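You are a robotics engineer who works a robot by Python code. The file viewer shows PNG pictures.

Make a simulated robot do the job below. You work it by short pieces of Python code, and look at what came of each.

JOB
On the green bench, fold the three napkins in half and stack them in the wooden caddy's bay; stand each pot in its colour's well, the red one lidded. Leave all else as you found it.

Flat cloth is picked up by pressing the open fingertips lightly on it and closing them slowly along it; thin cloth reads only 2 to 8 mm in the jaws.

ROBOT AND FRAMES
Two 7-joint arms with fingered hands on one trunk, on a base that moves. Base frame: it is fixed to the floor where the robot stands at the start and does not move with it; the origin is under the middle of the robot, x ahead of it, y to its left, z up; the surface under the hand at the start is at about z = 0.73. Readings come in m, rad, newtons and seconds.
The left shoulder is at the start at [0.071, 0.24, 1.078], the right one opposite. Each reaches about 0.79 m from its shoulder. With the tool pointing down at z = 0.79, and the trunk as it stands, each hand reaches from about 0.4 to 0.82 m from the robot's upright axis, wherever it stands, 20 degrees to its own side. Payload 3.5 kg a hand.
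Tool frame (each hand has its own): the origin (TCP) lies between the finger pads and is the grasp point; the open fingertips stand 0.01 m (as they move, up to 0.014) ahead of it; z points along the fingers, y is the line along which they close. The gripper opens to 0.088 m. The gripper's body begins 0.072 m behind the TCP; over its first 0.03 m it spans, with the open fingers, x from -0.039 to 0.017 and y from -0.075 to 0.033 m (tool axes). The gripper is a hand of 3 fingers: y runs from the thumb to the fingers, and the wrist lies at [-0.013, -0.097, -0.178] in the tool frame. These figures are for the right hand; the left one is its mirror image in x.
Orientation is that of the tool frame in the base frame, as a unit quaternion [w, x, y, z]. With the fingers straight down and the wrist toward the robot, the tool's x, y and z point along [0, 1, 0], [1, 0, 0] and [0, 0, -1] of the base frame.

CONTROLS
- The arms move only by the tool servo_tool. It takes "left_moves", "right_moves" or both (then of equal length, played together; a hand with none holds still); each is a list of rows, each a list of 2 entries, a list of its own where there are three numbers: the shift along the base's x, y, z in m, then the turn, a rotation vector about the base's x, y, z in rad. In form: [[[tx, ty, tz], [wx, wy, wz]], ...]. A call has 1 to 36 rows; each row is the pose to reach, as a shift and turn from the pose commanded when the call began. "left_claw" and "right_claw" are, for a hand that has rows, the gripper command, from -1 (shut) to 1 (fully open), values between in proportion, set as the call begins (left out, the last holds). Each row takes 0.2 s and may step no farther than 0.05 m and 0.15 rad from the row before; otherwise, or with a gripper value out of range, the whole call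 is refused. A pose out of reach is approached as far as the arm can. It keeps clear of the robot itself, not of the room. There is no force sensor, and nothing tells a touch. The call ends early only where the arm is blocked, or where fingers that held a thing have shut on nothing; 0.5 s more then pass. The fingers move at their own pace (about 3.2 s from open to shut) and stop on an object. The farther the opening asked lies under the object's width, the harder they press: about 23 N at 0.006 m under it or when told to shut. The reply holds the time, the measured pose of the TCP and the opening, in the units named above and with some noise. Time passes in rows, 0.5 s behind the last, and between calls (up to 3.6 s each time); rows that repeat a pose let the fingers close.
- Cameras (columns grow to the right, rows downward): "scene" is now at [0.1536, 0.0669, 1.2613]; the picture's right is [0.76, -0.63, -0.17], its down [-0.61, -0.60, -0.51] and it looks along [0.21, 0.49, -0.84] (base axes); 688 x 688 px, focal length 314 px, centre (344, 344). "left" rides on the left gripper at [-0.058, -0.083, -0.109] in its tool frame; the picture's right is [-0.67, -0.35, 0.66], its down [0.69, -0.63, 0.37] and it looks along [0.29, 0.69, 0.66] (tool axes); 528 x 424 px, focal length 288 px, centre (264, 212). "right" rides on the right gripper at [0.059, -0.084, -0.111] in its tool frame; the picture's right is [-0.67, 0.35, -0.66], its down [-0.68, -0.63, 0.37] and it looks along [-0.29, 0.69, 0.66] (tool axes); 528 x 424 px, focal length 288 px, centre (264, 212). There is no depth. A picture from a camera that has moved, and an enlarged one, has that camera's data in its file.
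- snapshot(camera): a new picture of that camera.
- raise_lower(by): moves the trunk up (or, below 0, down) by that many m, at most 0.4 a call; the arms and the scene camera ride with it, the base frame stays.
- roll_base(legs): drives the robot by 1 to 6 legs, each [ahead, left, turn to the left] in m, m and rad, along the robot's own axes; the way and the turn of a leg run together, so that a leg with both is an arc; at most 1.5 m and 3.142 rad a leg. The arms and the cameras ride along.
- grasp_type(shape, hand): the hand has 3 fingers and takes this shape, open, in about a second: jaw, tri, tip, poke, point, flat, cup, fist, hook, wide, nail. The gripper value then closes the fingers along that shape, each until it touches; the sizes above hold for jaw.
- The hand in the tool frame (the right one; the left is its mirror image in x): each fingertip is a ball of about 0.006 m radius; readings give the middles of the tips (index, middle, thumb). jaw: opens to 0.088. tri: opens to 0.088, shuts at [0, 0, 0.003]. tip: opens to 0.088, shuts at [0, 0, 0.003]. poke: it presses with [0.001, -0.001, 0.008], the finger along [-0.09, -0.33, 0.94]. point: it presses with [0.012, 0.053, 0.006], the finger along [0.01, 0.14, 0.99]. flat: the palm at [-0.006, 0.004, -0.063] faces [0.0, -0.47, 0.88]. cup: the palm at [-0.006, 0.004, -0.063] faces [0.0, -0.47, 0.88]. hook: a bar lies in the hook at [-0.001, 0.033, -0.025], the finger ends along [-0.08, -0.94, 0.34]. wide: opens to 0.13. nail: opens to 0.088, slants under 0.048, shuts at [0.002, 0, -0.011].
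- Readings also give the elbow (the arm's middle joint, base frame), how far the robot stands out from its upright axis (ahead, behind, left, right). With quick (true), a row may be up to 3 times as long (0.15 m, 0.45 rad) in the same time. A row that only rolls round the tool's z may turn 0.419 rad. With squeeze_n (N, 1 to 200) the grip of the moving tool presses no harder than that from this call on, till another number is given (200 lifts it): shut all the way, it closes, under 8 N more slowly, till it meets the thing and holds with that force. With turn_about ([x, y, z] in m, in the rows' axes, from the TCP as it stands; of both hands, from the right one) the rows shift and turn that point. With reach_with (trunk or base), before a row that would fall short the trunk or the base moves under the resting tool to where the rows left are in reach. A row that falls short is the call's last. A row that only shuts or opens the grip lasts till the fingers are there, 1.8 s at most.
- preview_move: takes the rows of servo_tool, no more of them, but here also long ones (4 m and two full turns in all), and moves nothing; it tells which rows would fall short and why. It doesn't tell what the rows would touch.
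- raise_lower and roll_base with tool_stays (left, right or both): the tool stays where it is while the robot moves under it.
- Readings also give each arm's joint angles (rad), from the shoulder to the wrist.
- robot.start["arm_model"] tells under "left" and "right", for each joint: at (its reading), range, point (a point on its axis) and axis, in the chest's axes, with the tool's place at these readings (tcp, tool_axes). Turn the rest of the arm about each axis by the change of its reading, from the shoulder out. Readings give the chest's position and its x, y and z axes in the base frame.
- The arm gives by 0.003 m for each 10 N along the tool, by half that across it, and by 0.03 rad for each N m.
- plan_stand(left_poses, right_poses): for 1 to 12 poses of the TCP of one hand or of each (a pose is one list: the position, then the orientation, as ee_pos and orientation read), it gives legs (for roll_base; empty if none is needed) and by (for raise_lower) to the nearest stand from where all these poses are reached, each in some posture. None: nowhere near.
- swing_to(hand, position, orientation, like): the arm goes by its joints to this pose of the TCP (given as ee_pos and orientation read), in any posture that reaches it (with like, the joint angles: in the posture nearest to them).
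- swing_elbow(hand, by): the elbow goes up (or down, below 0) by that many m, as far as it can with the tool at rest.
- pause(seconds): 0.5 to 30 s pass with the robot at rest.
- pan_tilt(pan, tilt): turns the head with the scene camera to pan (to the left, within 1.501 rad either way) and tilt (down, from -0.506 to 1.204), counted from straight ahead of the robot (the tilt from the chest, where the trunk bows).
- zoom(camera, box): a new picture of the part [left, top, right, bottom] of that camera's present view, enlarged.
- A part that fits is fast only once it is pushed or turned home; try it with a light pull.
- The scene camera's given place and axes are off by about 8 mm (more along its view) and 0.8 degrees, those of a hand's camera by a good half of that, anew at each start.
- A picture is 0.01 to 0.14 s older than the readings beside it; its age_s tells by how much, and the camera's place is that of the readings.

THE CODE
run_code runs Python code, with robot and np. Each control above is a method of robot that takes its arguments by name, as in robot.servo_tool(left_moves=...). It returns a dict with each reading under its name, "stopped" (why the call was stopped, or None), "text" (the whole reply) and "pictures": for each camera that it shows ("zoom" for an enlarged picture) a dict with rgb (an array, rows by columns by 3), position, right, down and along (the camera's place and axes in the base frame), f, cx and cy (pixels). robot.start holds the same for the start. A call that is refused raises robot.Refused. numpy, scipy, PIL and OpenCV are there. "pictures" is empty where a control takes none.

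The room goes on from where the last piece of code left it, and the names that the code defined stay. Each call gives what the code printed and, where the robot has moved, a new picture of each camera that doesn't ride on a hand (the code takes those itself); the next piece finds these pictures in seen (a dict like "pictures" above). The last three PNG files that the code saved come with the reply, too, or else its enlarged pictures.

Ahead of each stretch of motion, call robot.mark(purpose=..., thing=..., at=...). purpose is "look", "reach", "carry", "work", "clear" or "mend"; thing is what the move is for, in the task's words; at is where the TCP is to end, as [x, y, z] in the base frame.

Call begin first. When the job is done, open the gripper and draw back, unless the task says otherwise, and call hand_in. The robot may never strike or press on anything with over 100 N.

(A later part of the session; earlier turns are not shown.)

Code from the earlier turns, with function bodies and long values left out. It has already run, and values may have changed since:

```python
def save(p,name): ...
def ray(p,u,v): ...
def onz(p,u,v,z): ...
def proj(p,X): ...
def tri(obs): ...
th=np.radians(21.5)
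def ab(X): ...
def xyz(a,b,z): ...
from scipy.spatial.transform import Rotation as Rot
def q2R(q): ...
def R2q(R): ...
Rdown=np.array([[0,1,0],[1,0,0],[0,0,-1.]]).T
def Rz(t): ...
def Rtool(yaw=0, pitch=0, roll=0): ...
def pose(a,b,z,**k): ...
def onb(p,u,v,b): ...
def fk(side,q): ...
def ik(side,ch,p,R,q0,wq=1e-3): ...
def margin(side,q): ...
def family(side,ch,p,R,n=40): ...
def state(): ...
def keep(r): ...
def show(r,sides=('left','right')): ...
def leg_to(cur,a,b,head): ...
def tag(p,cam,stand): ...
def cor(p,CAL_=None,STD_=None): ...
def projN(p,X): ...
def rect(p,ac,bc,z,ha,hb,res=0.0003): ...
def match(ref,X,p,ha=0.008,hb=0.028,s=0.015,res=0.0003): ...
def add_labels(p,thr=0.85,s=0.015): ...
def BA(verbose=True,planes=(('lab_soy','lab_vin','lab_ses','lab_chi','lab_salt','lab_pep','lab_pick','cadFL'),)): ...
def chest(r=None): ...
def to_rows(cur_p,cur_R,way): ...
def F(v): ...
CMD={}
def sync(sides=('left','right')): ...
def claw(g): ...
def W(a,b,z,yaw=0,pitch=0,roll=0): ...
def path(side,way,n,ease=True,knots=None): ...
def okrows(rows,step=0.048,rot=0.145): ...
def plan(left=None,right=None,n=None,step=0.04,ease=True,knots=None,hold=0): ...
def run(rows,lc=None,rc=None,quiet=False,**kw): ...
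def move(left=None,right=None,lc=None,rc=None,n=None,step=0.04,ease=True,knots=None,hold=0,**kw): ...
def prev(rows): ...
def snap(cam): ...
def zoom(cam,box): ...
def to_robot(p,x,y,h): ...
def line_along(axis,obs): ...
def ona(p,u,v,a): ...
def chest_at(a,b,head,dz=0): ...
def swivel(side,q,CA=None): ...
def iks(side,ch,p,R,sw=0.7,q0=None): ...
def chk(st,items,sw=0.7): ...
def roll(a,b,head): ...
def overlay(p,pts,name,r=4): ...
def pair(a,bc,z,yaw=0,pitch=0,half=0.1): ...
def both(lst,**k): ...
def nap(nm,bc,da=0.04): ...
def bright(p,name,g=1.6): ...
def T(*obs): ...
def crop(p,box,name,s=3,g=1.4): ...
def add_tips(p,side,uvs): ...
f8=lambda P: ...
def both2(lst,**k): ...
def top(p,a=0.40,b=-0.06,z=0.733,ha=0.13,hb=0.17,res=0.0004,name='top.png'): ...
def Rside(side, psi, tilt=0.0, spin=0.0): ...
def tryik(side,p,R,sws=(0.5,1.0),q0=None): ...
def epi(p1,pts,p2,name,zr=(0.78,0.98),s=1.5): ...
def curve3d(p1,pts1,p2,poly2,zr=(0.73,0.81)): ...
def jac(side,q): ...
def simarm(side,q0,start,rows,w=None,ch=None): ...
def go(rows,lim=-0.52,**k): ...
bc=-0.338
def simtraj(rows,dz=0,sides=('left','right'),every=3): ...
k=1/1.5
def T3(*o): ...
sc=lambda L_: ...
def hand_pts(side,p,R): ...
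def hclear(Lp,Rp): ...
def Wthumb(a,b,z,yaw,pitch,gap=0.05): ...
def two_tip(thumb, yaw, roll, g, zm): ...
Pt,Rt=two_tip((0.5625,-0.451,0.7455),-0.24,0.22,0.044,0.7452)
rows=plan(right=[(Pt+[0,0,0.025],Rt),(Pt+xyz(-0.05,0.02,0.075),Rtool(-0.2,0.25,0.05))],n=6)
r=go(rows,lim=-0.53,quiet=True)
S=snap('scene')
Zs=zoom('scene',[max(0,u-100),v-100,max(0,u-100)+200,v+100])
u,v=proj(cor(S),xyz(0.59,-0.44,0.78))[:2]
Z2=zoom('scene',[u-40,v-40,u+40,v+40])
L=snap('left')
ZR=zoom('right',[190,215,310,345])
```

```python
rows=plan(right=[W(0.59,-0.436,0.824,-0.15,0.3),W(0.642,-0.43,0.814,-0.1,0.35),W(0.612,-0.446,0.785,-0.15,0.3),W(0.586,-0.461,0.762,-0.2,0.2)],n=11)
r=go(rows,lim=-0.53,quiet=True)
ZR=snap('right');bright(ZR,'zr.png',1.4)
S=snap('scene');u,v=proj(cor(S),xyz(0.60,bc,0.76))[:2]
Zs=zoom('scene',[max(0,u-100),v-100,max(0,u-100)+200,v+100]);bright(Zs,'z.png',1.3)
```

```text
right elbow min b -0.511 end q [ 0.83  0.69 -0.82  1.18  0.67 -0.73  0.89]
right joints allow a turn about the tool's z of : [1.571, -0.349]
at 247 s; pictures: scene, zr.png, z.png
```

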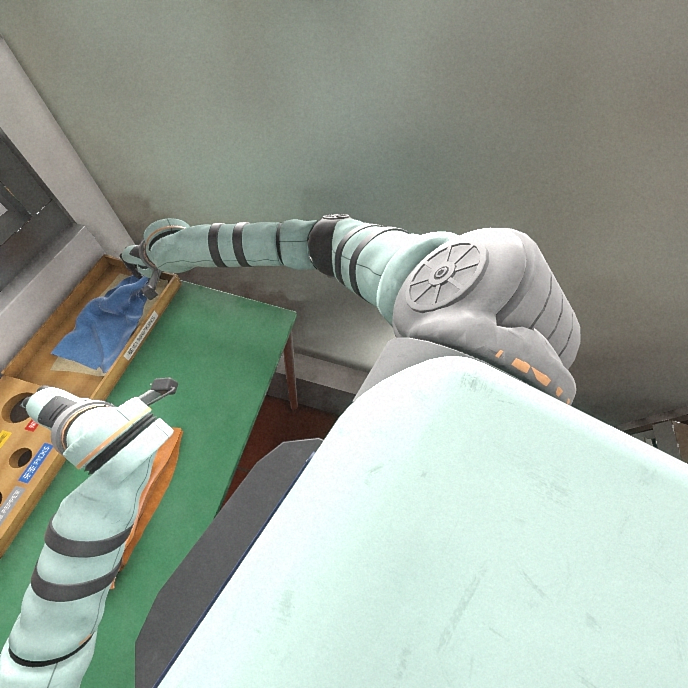

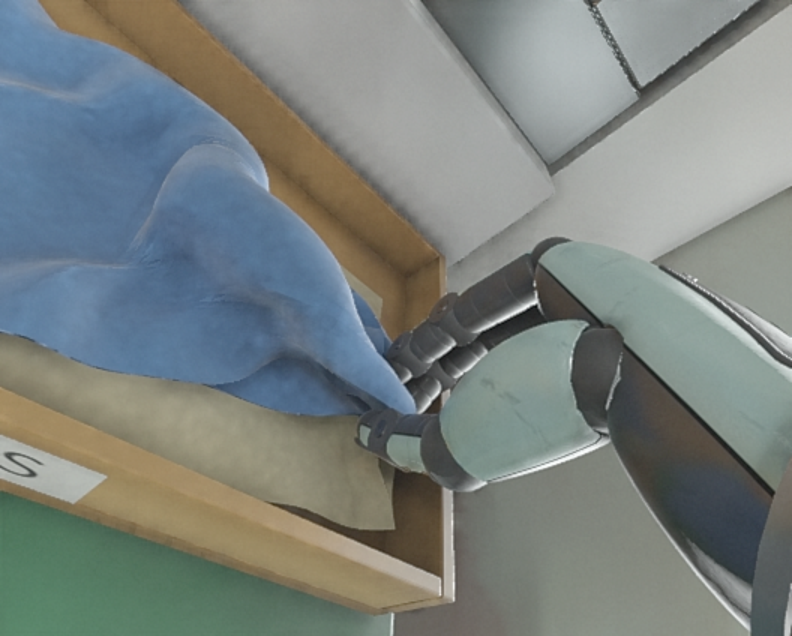

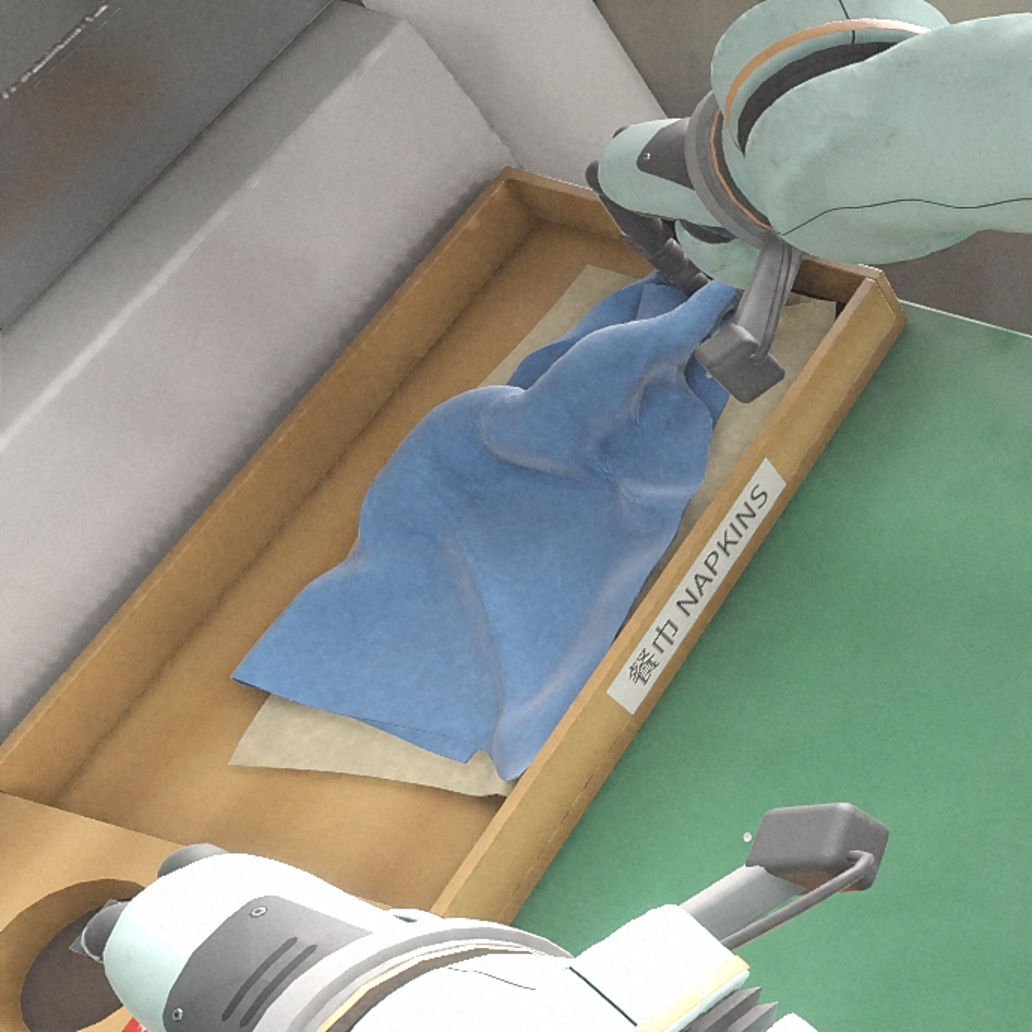

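```python
rows=plan(right=[W(0.57,-0.462,0.771,-0.15,0.25),W(0.549,-0.458,0.778,-0.15,0.3)],n=4)
r=go(rows,lim=-0.53,quiet=True)
ZR=snap('right');bright(ZR,'zr.png',1.4)
S=snap('scene');u,v=proj(cor(S),xyz(0.60,bc,0.76))[:2]
Zs=zoom('scene',[max(0,u-100),v-100,max(0,u-100)+200,v+100]);bright(Zs,'z.png',1.3)
```

```text
right elbow min b -0.504 end q [ 0.67  0.8  -0.74  1.45  0.53 -0.71  0.97]
right joints allow a turn about the tool's z of : [2.443, -0.349]
at 248 s; pictures: scene, zr.png, z.png
```

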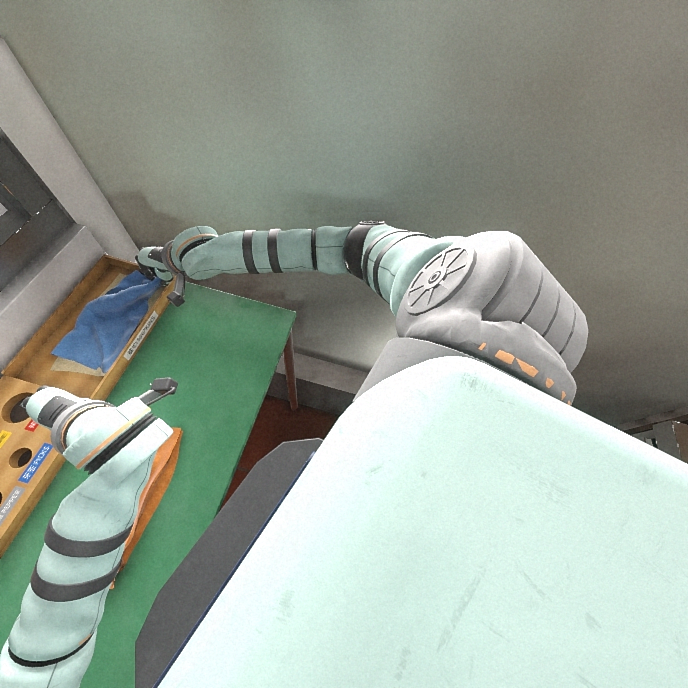

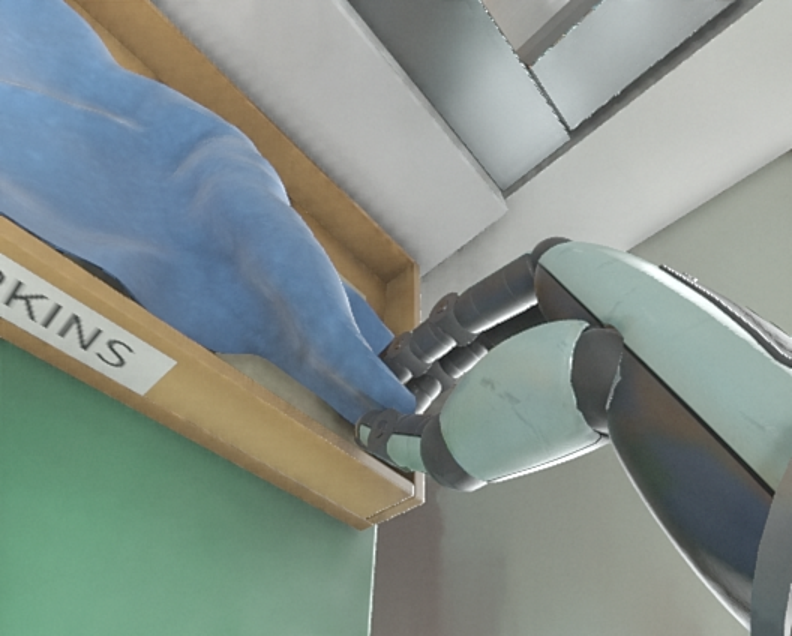

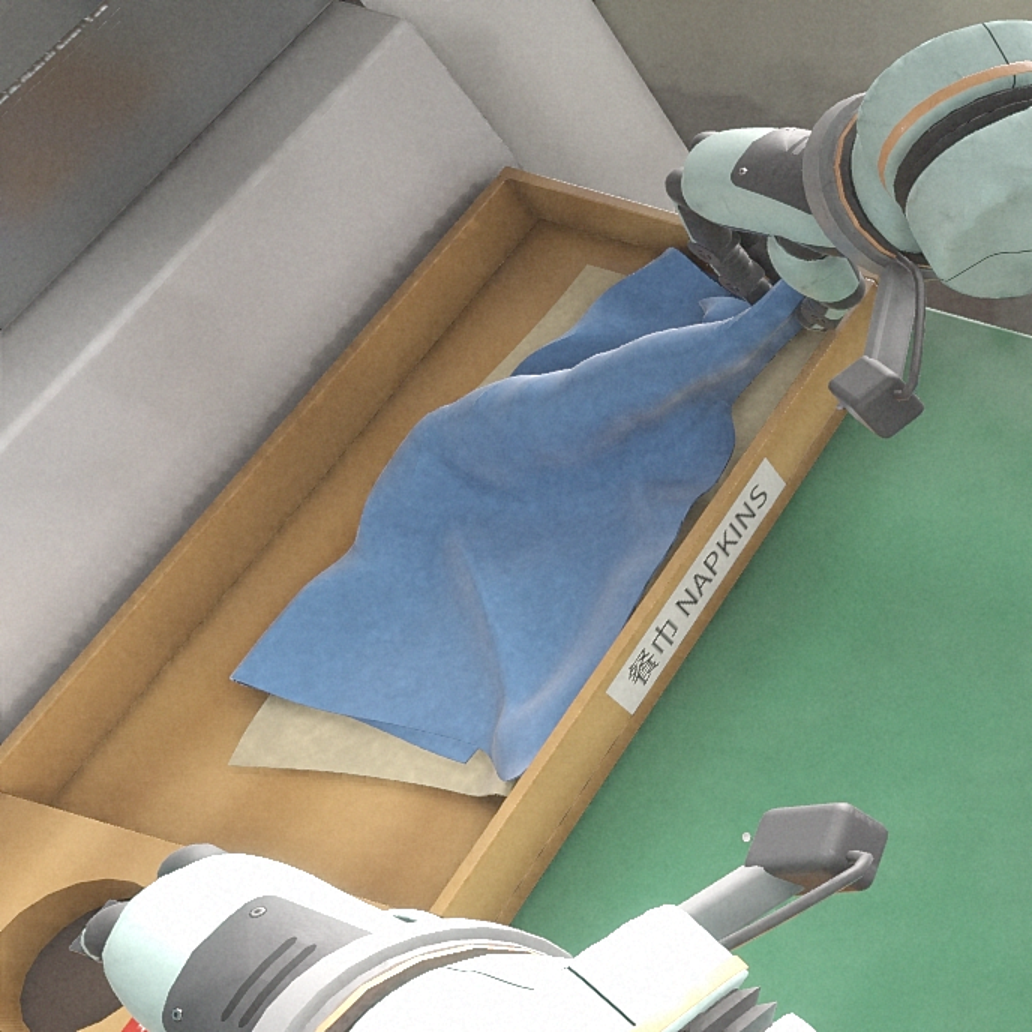

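```python
rows=plan(right=[W(0.56,-0.42,0.86,-0.15,0.35),W(0.555,-0.34,0.98,-0.2,0.45),W(0.50,-0.30,1.08,-0.25,0.55)],n=12)
simtraj(rows,0,('right',),2);prev(rows)
print(hclear(CMD['left'],W(0.50,-0.30,1.08,-0.25,0.55)),hclear(CMD['left'],W(0.555,-0.34,0.98,-0.2,0.45)))
```

```text
right 0 [ 0.551 -0.451  0.794] [ 0.67  0.8  -0.72  1.5   0.53 -0.76  0.98] [ 0.124 -0.505  0.982] m 1.02
right 2 [ 0.558 -0.429  0.842] [ 0.7   0.81 -0.69  1.63  0.57 -0.93  1.05] [ 0.13  -0.508  0.99 ] m 0.88
right 4 [ 0.564 -0.392  0.902] [ 0.75  0.78 -0.65  1.78  0.61 -1.15  1.16] [ 0.146 -0.503  0.994] m 0.73
right 6 [ 0.559 -0.348  0.964] [ 0.81  0.71 -0.61  1.94  0.64 -1.45  1.31] [ 0.171 -0.488  0.995] m 0.57
right 8 [ 0.538 -0.323  1.022] [ 0.86  0.66 -0.56  2.09  0.72 -1.73  1.42] [ 0.188 -0.479  0.999] m 0.42
right 10 [ 0.511 -0.305  1.066] [ 0.9   0.61 -0.51  2.23  0.81 -1.99  1.53] [ 0.203 -0.467  1.001] m 0.28
right 11 [ 0.5  -0.3   1.08] [ 0.91  0.59 -0.49  2.28  0.85 -2.09  1.56] [ 0.208 -0.461  1.001] m 0.24
every row is in reach
right fingertips at the last pose, as now bent (base frame): [[0.583, -0.091, 1.081], [0.586, -0.105, 1.083], [0.567, -0.098, 1.073]]
(np.float64(0.102), (np.int64(6), np.int64(7))) (np.float64(0.103), (np.int64(3), np.int64(7)))
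at 248 s; pictures: scene
```

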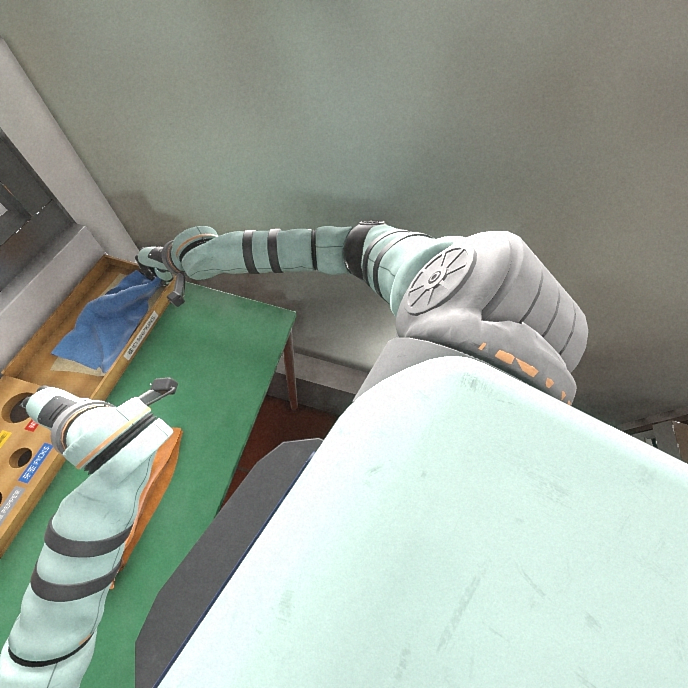

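```python
robot.mark(purpose='mend',thing='blue napkin',at=F(xyz(0.51,-0.32,1.08)))
Rr=[W(0.562,-0.425,0.86,-0.15,0.35),W(0.565,-0.34,0.98,-0.2,0.45),W(0.51,-0.32,1.08,-0.25,0.55)]
Ll=[(xyz(0.485,-0.19,0.875),Rside('left',-1.3,0.25))]
rows={'right':path('right',Rr,14),'left':path('left',Ll,14)}
print([okrows(v,0.048) for v in rows.values()])
simtraj(rows,0,('left',),4)
print([hclear((CMD['left'][0]+l_[0],Rot.from_rotvec(l_[1]).as_matrix()@CMD['left'][1]),(CMD['right'][0]+r_[0],Rot.from_rotvec(r_[1]).as_matrix()@CMD['right'][1]))[0] for l_,r_ in zip(rows['left'],rows['right'])])
rows={s:[[[0,0,0],[0,0,0]]]+v for s,v in rows.items()}
r=go(rows,rc=-1,lc=claw(0.032))
if r:
    S=snap('scene');u,v=proj(cor(S),xyz(0.53,-0.32,0.9))[:2]
    Zs=zoom('scene',[max(0,u-110),v-110,max(0,u-110)+220,v+110]);bright(Zs,'z.png',1.3)
    L=snap('left'); bright(L,'l.png',1.3)
    R=snap('right'); bright(R,'r.png',1.3)
```

```text
[np.True_, np.True_]
left 0 [ 0.471 -0.161  0.861] [ 0.57  0.14 -0.94  1.93  0.17 -2.15  1.96] [0.3   0.136 0.891] m 0.54
left 4 [ 0.475 -0.17   0.865] [ 0.53  0.26 -0.92  2.03  0.12 -1.85  2.15] [0.305 0.174 0.891] m 0.49
left 8 [ 0.48 -0.18  0.87] [ 0.46  0.39 -0.92  2.04 -0.07 -1.4   2.44] [0.301 0.218 0.892] m 0.47
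left 12 [ 0.484 -0.189  0.874] [ 0.39  0.4  -0.9   1.96 -0.37 -1.03  2.75] [0.282 0.232 0.885] m 0.25
left 13 [ 0.485 -0.19   0.875] [ 0.37  0.4  -0.89  1.94 -0.42 -0.98  2.8 ] [0.277 0.232 0.884] m 0.2
[np.float64(0.164), np.float64(0.159), np.float64(0.153), np.float64(0.148), np.float64(0.141), np.float64(0.13), np.float64(0.119), np.float64(0.114), np.float64(0.117), np.float64(0.125), np.float64(0.134), np.float64(0.145), np.float64(0.156), np.float64(0.166)]
right elbow min b -0.509 end q [ 0.91  0.66 -0.47  2.24  0.85 -1.98  1.52]
right rows 15 err mm [-0.2 -0.9  0.7] tips [[0.006, 0.0041, 0.0031], [-0.0082, 0.0019, 0.0022], [-0.0011, -0.0027, 0.0011]]
left rows 15 err mm [-0.3  0.9  0.3] tips [[-0.0054, 0.0224, 0.0032], [0.009, 0.022, 0.0033], [0.0006, -0.0229, 0.0021]]
right ab [ 0.5098 -0.3209  1.0807] yaw,pitch,roll [-0.246  0.549 -0.008] gap 0.0 elbow [ 0.2   -0.477  1.015] q [0.92, 0.665, -0.478, 2.238, 0.852, -1.979, 1.522]
left ab [ 0.4847 -0.1891  0.8753] yaw,pitch,roll [ 0.27  -0.006 -1.322] gap 0.0319 elbow [0.246 0.222 0.87 ] q [0.279, 0.307, -0.789, 1.937, -0.428, -0.873, 2.623]
t 251.9 base [ 0.0417 -0.0323] -0.308 chest [ 0.0479 -0.0361  1.1609] [0.9897, 0.0648, -0.1278] out [0.56, 0.26, 0.37, 0.45]
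left joints allow a turn about the tool's z of : [0.698, -1.047]
right joints allow a turn about the tool's z of : [1.396, -5.411]
at 253 s; pictures: scene, z.png, l.png, r.png
```

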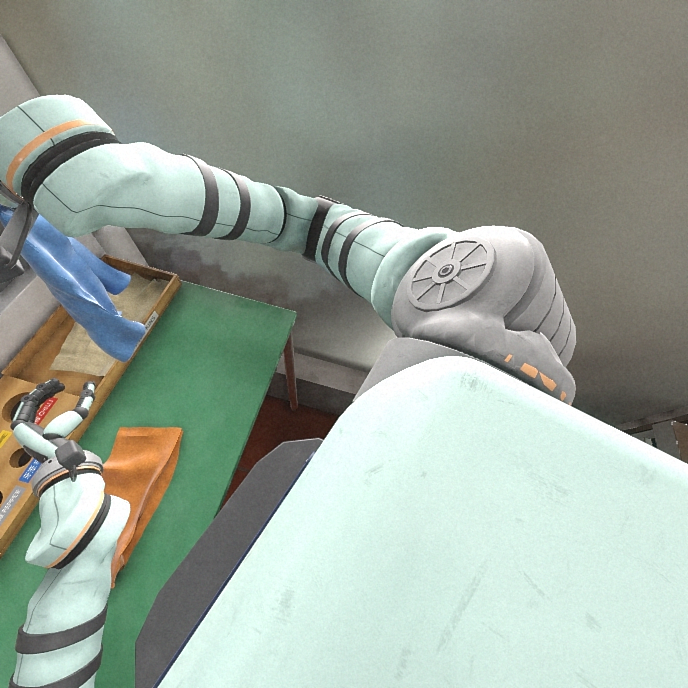

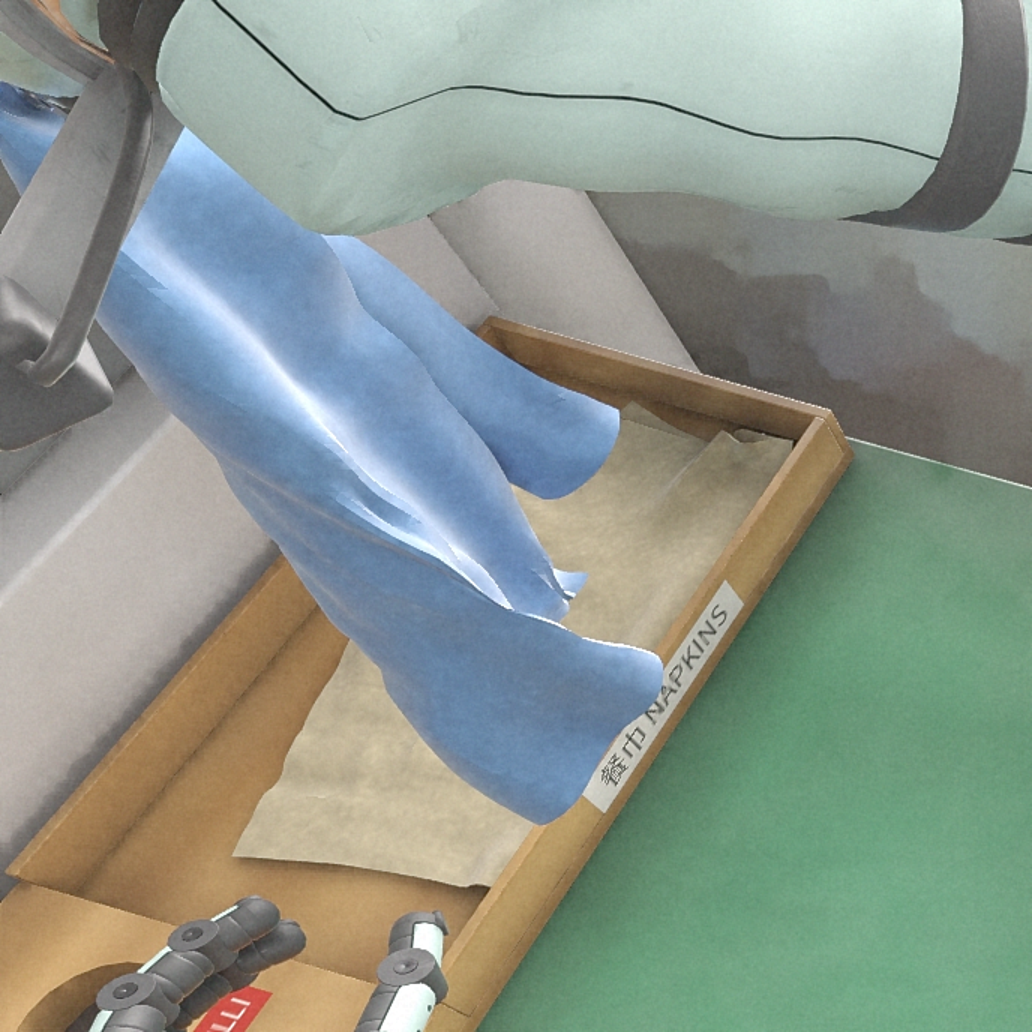

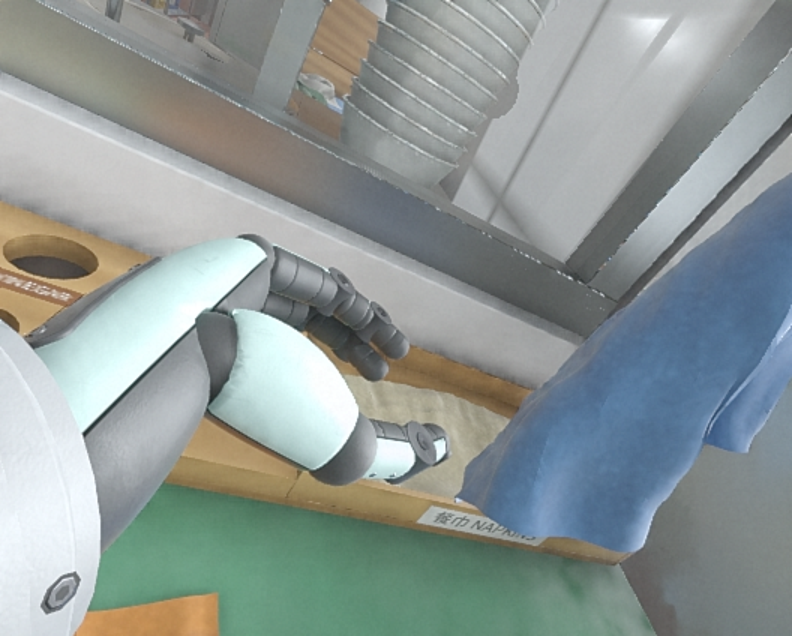

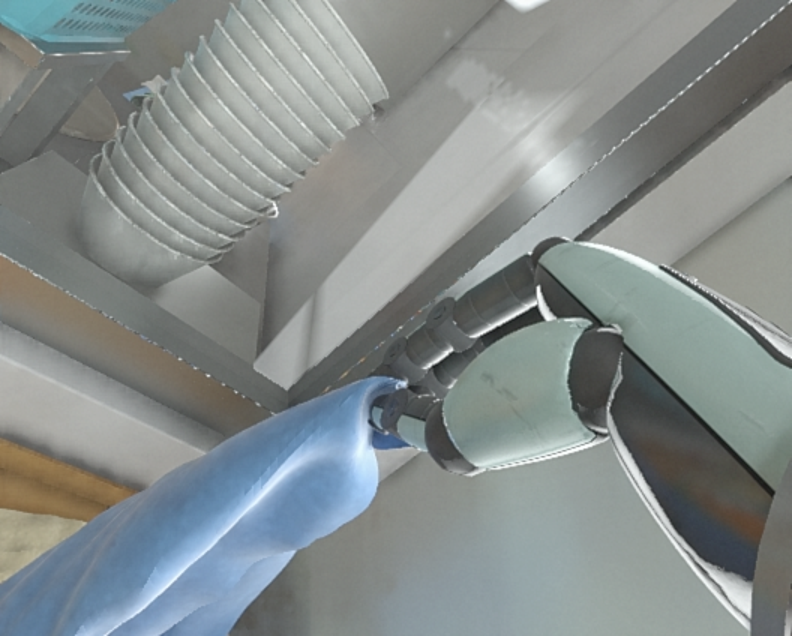

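```python
ZL=zoom('left',[280,230,520,400]);bright(ZL,'zl.png',1.5)
u,v=proj(cor(S),xyz(0.51,-0.32,0.83))[:2]
Z2=zoom('scene',[u-42,v-42,u+42,v+42]);bright(Z2,'z2.png',1.2)
u,v=proj(cor(S),xyz(0.60,-0.45,0.74))[:2]
Z3=zoom('scene',[u-36,v-36,u+36,v+36]);bright(Z3,'z3.png',1.3)
```

```text
at 257 s; pictures: zl.png, z2.png, z3.png
```

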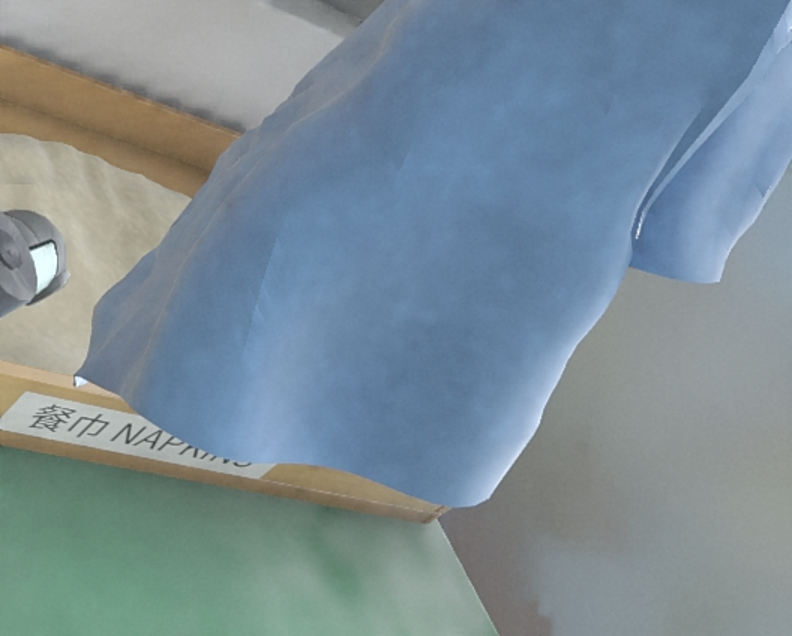

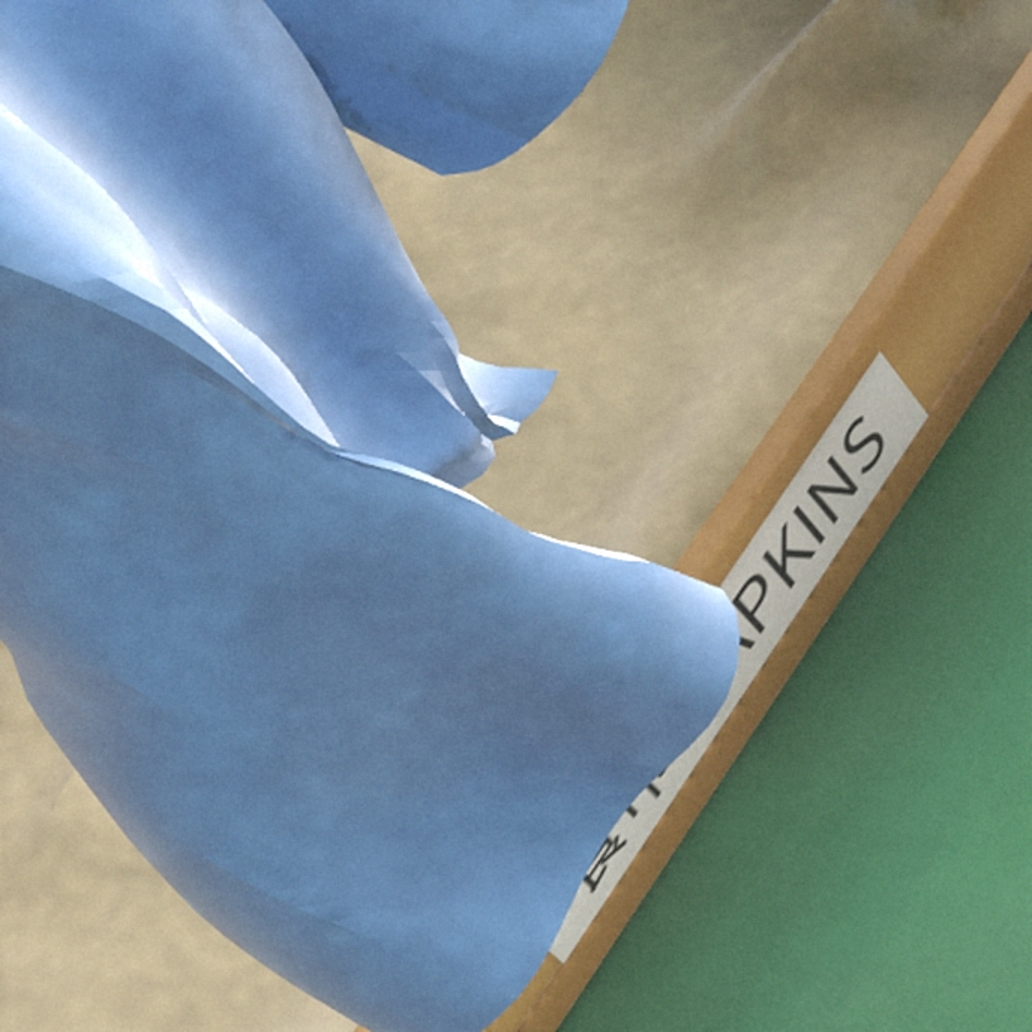

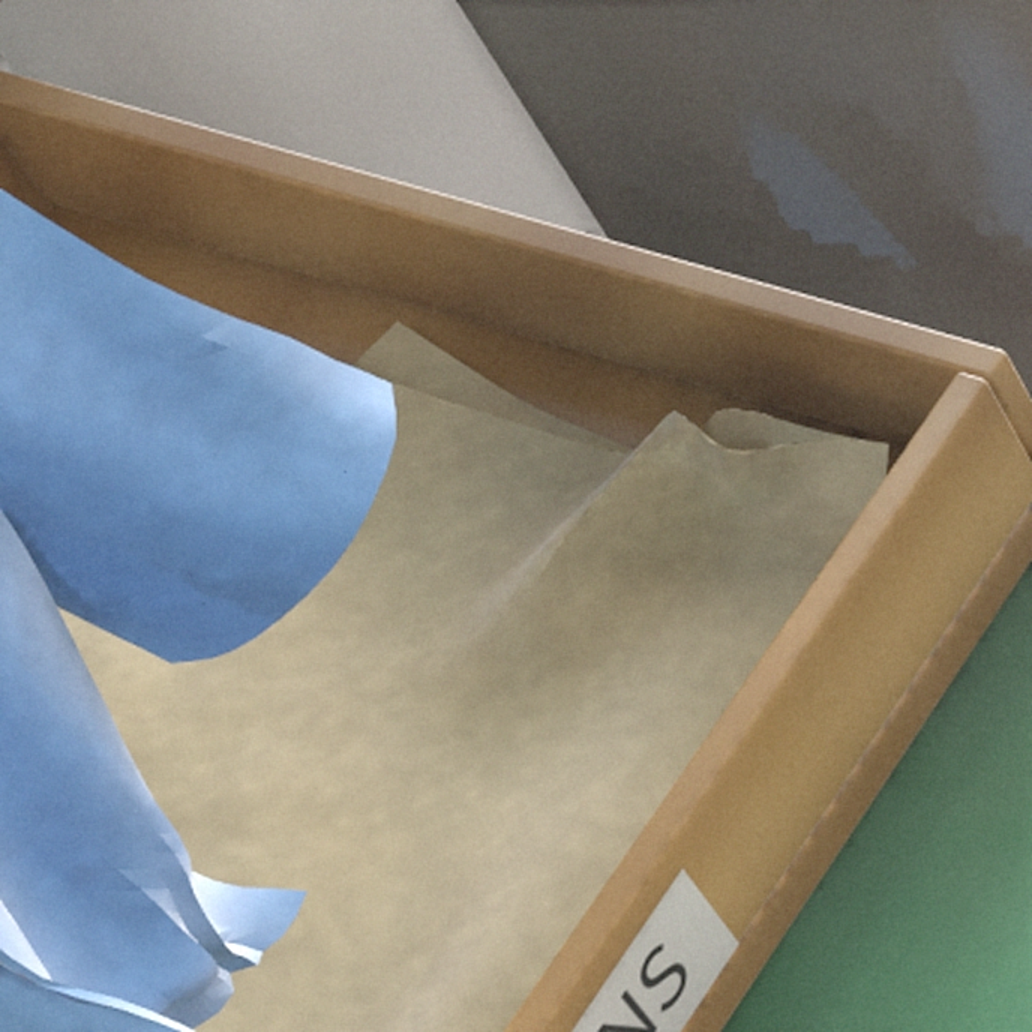

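```python
T3((Z2,557,371),(ZL,75,380))
for uv in [(557,371),(518,432),(495,455),(735,620),(480,1030),(445,173)]:
    print(uv,[np.round(ab(onz(cor(Z2),uv[0]*k,uv[1]*k,z)),3) for z in (0.82,0.85,0.88)])
for uv in [(75,380),(250,462),(480,505),(718,280)]:
    print(uv,[np.round(ab(onb(cor(ZL),uv[0]*k,uv[1]*k,b_)),3) for b_ in (-0.28,-0.31,-0.34,-0.37)])
print(ab(np.array(ZL['position'])))
```

```text
[ 0.6502 -0.4194  0.6413] 55.1
(557, 371) [array([ 0.528, -0.348,  0.82 ]), array([ 0.504, -0.335,  0.85 ]), array([ 0.48 , -0.323,  0.88 ])]
(518, 432) [array([ 0.527, -0.337,  0.82 ]), array([ 0.503, -0.325,  0.85 ]), array([ 0.479, -0.313,  0.88 ])]
(495, 455) [array([ 0.528, -0.332,  0.82 ]), array([ 0.504, -0.321,  0.85 ]), array([ 0.48 , -0.309,  0.88 ])]
(735, 620) [array([ 0.481, -0.319,  0.82 ]), array([ 0.46 , -0.308,  0.85 ]), array([ 0.439, -0.297,  0.88 ])]
(480, 1030) [array([ 0.477, -0.251,  0.82 ]), array([ 0.456, -0.244,  0.85 ]), array([ 0.435, -0.237,  0.88 ])]
(445, 173) [array([ 0.563, -0.374,  0.82 ]), array([ 0.537, -0.36 ,  0.85 ]), array([ 0.511, -0.346,  0.88 ])]
(75, 380) [array([ 0.511, -0.28 ,  0.788]), array([ 0.539, -0.31 ,  0.754]), array([ 0.566, -0.34 ,  0.721]), array([ 0.593, -0.37 ,  0.687])]
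(250, 462) [array([ 0.465, -0.28 ,  0.834]), array([ 0.483, -0.31 ,  0.809]), array([ 0.501, -0.34 ,  0.784]), array([ 0.519, -0.37 ,  0.76 ])]
(480, 505) [array([ 0.436, -0.28 ,  0.875]), array([ 0.449, -0.31 ,  0.858]), array([ 0.461, -0.34 ,  0.841]), array([ 0.474, -0.37 ,  0.824])]
(718, 280) [array([ 0.442, -0.28 ,  0.926]), array([ 0.456, -0.31 ,  0.918]), array([ 0.47 , -0.34 ,  0.911]), array([ 0.484, -0.37 ,  0.904])]
[ 0.3808 -0.124   0.9591]
at 257 s; pictures: none, as the robot has not moved
```

```python
ZL0=ZL
robot.mark(purpose='reach',thing='blue napkin corner',at=F(xyz(0.505,-0.275,0.875)))
Rr=[W(0.51,-0.32,1.155,-0.25,0.55)]
Ll=[(xyz(0.495,-0.215,0.872),Rside('left',-1.3,0.0))]
rows=plan(left=Ll,right=Rr,n=6)
simtraj(rows,0,('left','right'),5)
r=go(rows)
if r:
    L=snap('left'); bright(L,'l.png',1.3)
```

```text
left 0 [ 0.486 -0.193  0.875] [ 0.27  0.29 -0.79  1.91 -0.48 -0.83  2.66] [0.242 0.219 0.869] m 0.35
left 5 [ 0.495 -0.215  0.872] [ 0.23  0.15 -0.71  1.7  -1.04 -0.53  3.03] [0.215 0.184 0.86 ] m -0.03
right 0 [ 0.51  -0.32   1.089] [ 0.94  0.66 -0.46  2.24  0.89 -2.01  1.53] [ 0.204 -0.478  1.018] m 0.28
right 5 [ 0.51  -0.32   1.155] [ 1.1   0.63 -0.36  2.19  1.12 -2.21  1.58] [ 0.238 -0.469  1.056] m 0.32
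right elbow min b -0.478 end q [ 1.1   0.63 -0.36  2.19  1.12 -2.21  1.58]
left rows 6 err mm [-0.2  0.3  0.3] tips [[-0.0054, 0.0224, 0.0032], [0.009, 0.022, 0.0033], [0.0006, -0.0229, 0.0021]]
right rows 6 err mm [-0.4 -0.6  0.4] tips [[0.006, 0.0041, 0.0031], [-0.0082, 0.0019, 0.0022], [-0.0011, -0.0027, 0.0011]]
left ab [ 0.4948 -0.2147  0.8723] yaw,pitch,roll [ 0.275 -0.002 -1.567] gap 0.0319 elbow [0.195 0.173 0.856] q [0.176, 0.073, -0.632, 1.7, -1.058, -0.429, 2.906]
right ab [ 0.5096 -0.3206  1.1554] yaw,pitch,roll [-0.248  0.552 -0.002] gap 0.0 elbow [ 0.238 -0.467  1.055] q [1.096, 0.63, -0.363, 2.197, 1.103, -2.208, 1.573]
t 258.3 base [ 0.0417 -0.0323] -0.308 chest [ 0.048  -0.0363  1.1606] [0.9896, 0.0648, -0.1282] out [0.56, 0.26, 0.31, 0.43]
left joints allow a turn about the tool's z of : [0.0, -1.571]
right joints allow a turn about the tool's z of : [0.524, -5.411]
at 258 s; pictures: scene, l.png
```

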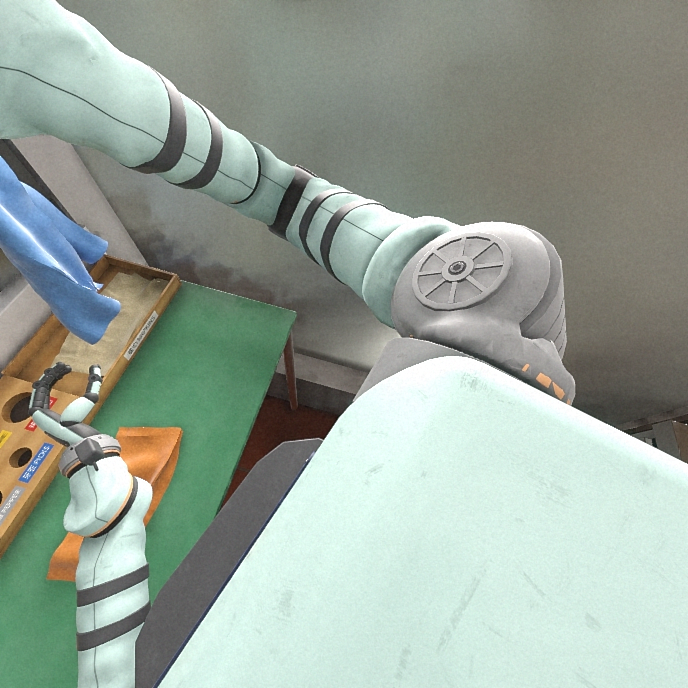

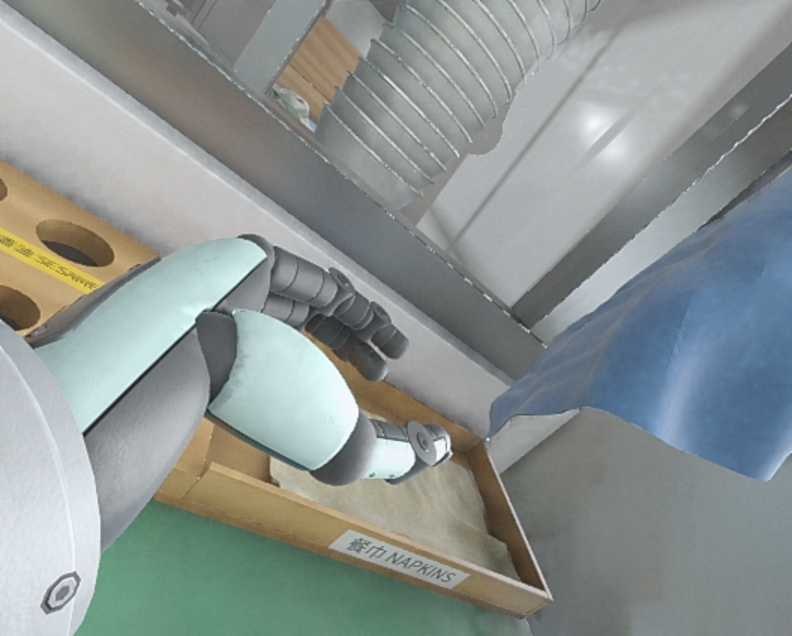

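```python
ZL=zoom('left',[290,200,470,345]);bright(ZL,'zl.png',1.5)
S=snap('scene');u,v=proj(cor(S),xyz(0.51,-0.30,0.89))[:2]
Z2=zoom('scene',[u-42,v-42,u+42,v+42]);bright(Z2,'z2.png',1.2)
def shifted(p,d):
    q=dict(cor(p));q['position']=np.array(q['position'])+d;return q
X,res=tri([(shifted(ZL0,np.array([0,0,0.0747])),75*k,380*k),(cor(L),487*k,438*k)]);print(ab(X),res)
```

```text
[ 0.5075 -0.277   0.8665] [array([1.8, 2. ]), array([-1. , -1.2])]
at 259 s; pictures: zl.png, z2.png
```

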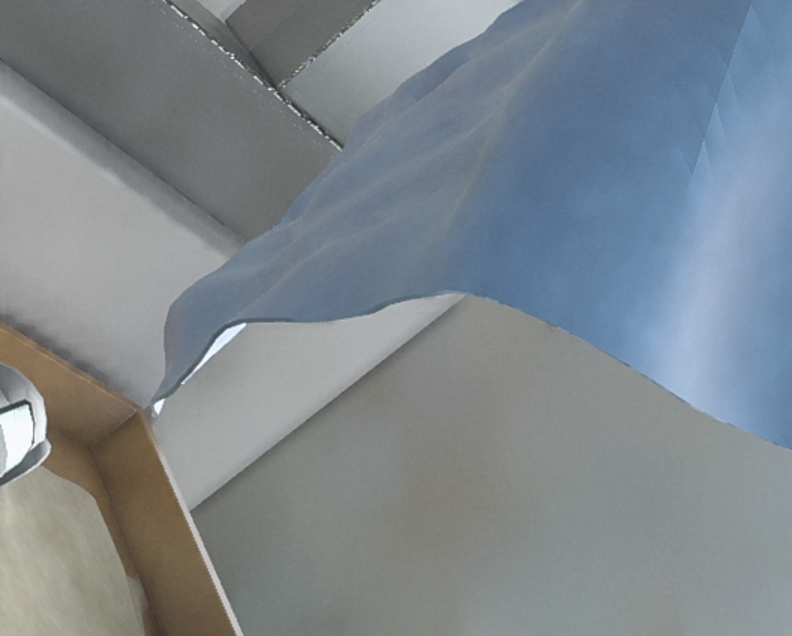

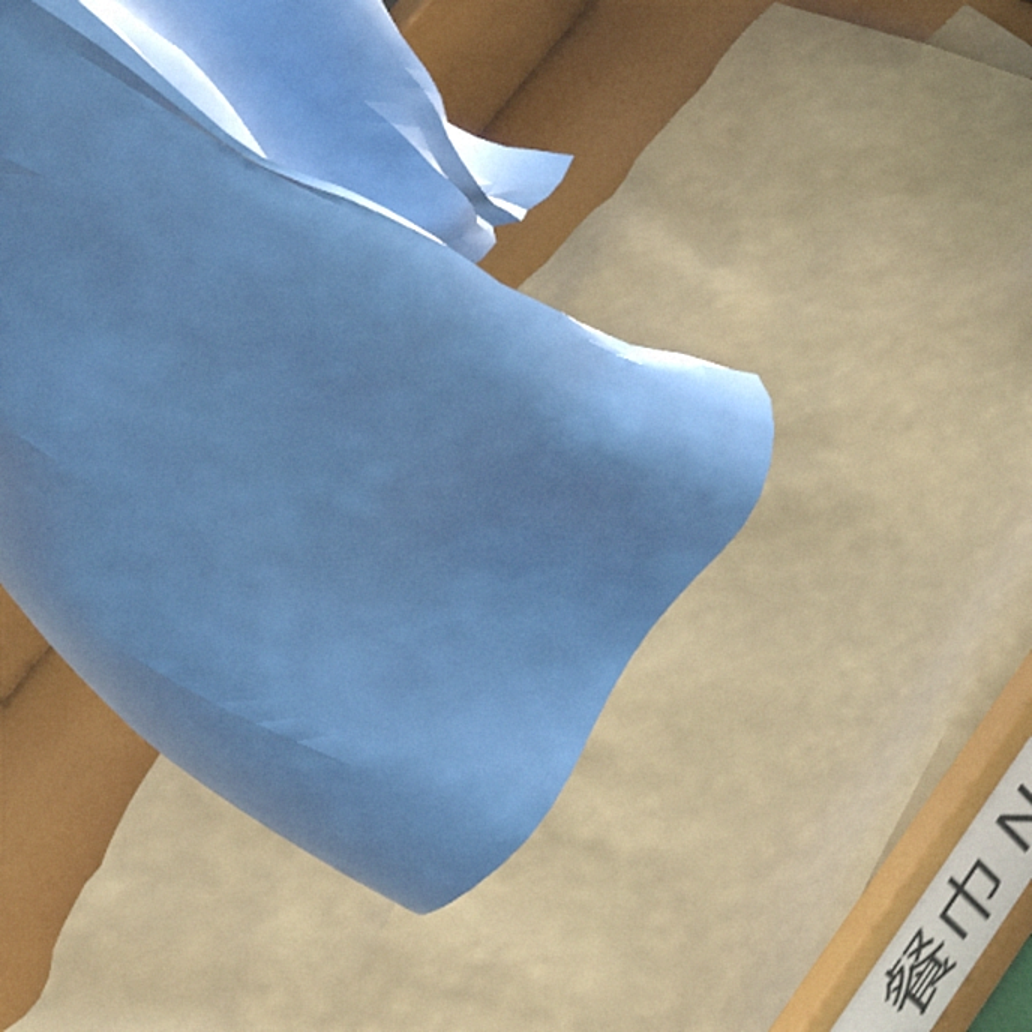

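```python
def curve3dc(c1,pts1,c2,poly2,zr):
    poly2=np.array(poly2,float);out=[]
    dense=np.concatenate([np.linspace(poly2[i],poly2[i+1],30) for i in range(len(poly2)-1)])
    for u,v in pts1:
        zs=np.arange(zr[0],zr[1],0.0005);X=np.array([onz(c1,u,v,z) for z in zs]);uv=projN(c2,X)
        d=np.linalg.norm(uv[:,None]-dense[None],axis=2).min(1);i=d.argmin();out.append(X[i]);print((round(u),round(v)),ab(X[i]),round(d[i],1))
    return out
c0=shifted(ZL0,np.array([0,0,0.0747]))
print('near edge');curve3dc(c0,sc([(100,388),(130,405),(165,430),(205,455),(250,462),(320,463),(400,490),(450,507)]),cor(ZL),sc([(152,404),(180,384),(222,330),(243,321),(310,321),(360,315),(395,302),(450,292),(480,296),(560,330),(640,372),(720,420),(792,448)]),(0.85,0.95))
print('far edge');curve3dc(c0,sc([(88,355),(93,312),(115,285),(155,250),(190,200),(230,145)]),cor(ZL),sc([(152,404),(165,375),(165,320),(175,300),(215,270),(280,220),(340,150),(380,100),(440,60)]),(0.85,1.0));
```

```text
near edge
(67, 259) [ 0.481  -0.2532  0.8995] 0.6
(87, 270) [ 0.4676 -0.2466  0.9135] 0.3
(110, 287) [ 0.4578 -0.2454  0.9215] 0.5
(137, 303) [ 0.4524 -0.25    0.9245] 1.1
(167, 308) [ 0.4519 -0.2589  0.926 ] 1.0
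(213, 309) [ 0.4534 -0.2752  0.928 ] 1.4
(267, 327) [ 0.4508 -0.2935  0.929 ] 40.6
(300, 338) [ 0.4514 -0.3106  0.9265] 87.6
far edge
(59, 237) [ 0.5141 -0.2799  0.87  ] 0.5
(62, 208) [ 0.5229 -0.2796  0.8765] 0.0
(77, 190) [ 0.4925 -0.2478  0.918 ] 0.3
(103, 167) [ 0.5404 -0.2984  0.8885] 0.1
(127, 133) [ 0.5369 -0.2915  0.912 ] 0.3
(153, 97) [ 0.5565 -0.308   0.9205] 0.4
at 259 s; pictures: none, as the robot has not moved
```

```python
psi=-0.8;Rg=Rside('left',psi,-0.05);Pg=xyz(0.509,-0.275,0.8805)-Rg@np.array([0,0,0.002])
rows=plan(left=[(Pg-Rg[:,2]*0.035-[0,0,0.005],Rside('left',psi-0.1,-0.03)),(Pg,Rg)],n=7)
simtraj(rows,0,('left',),3)
r=go(rows)
if r:
    ZL=zoom('left',[190,160,410,340]); bright(ZL,'zl.png',1.5)
    S=snap('scene');u,v=proj(cor(S),xyz(0.51,-0.28,0.88))[:2]
    Z2=zoom('scene',[u-42,v-42,u+42,v+42]);bright(Z2,'z2.png',1.2)
```

```text
left 0 [ 0.494 -0.218  0.872] [ 0.15  0.02 -0.62  1.69 -1.13 -0.46  2.94] [0.183 0.158 0.856] m 0.06
left 3 [ 0.487 -0.238  0.873] [ 0.12 -0.21 -0.64  1.54 -1.47 -0.73  3.23] [0.149 0.099 0.865] m -0.23
left 6 [ 0.508 -0.274  0.88 ] [ 0.28 -0.4  -0.56  1.22 -1.61 -1.02  3.49] [0.17  0.033 0.892] m -0.49
NOT RUN left hand would fall short: row 3, 4, 5, 6, 7 (row 3: the arm would meet the robot's body; short by 0.005 m and 0.052 rad; another posture of the arm reaches the last pose; with reach_with the robot looks for a place from which the rows are in reach)
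left fingertips at the last pose, as now bent (base frame): [[0.584, -0.049, 0.885], [0.584, -0.05, 0.871], [0.565, -0.09, 0.88]]
at 259 s; pictures: scene
```

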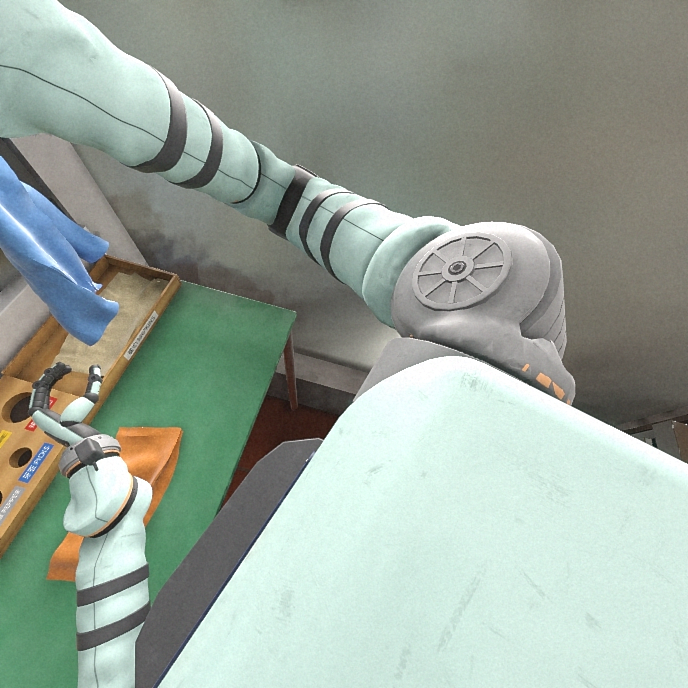

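```python
rows=plan(right=[W(0.483,-0.297,1.16,-0.95,0.5)],n=9)
simtraj(rows,0,('right',),4)
r=go(rows)
if r:
    ZL=zoom('left',[220,140,470,345]); bright(ZL,'zl.png',1.5)
```

```text
right 0 [ 0.508 -0.318  1.155] [ 1.11  0.6  -0.38  2.19  1.12 -2.31  1.65] [ 0.244 -0.462  1.055] m 0.32
right 4 [ 0.495 -0.307  1.158] [ 1.11  0.12 -0.29  2.11  1.12 -3.15  2.07] [ 0.284 -0.333  1.012] m -0.29
right 8 [ 0.483 -0.297  1.16 ] [ 1.14 -0.16 -0.23  1.96  0.77 -3.35  2.15] [ 0.286 -0.25   1.01 ] m -0.49
right elbow min b -0.462 end q [ 1.14 -0.16 -0.23  1.96  0.77 -3.35  2.15]
right rows 9 err mm [-0.6 -1.1 -0.1] tips [[0.0059, 0.0052, 0.0039], [-0.0082, 0.0019, 0.0022], [-0.0006, -0.0031, 0.0008]]
right ab [ 0.4824 -0.2981  1.1599] yaw,pitch,roll [-0.948  0.503 -0.003] gap 0.0 elbow [ 0.287 -0.246  1.008] q [1.131, -0.168, -0.229, 1.965, 0.298, -2.882, 1.676]
t 261.4 base [ 0.0417 -0.0323] -0.308 chest [ 0.0485 -0.0354  1.1599] [0.9895, 0.0648, -0.1289] out [0.52, 0.26, 0.31, 0.32]
right joints allow a turn about the tool's z of : [0.349, -1.047]
at 261 s; pictures: scene, zl.png
```

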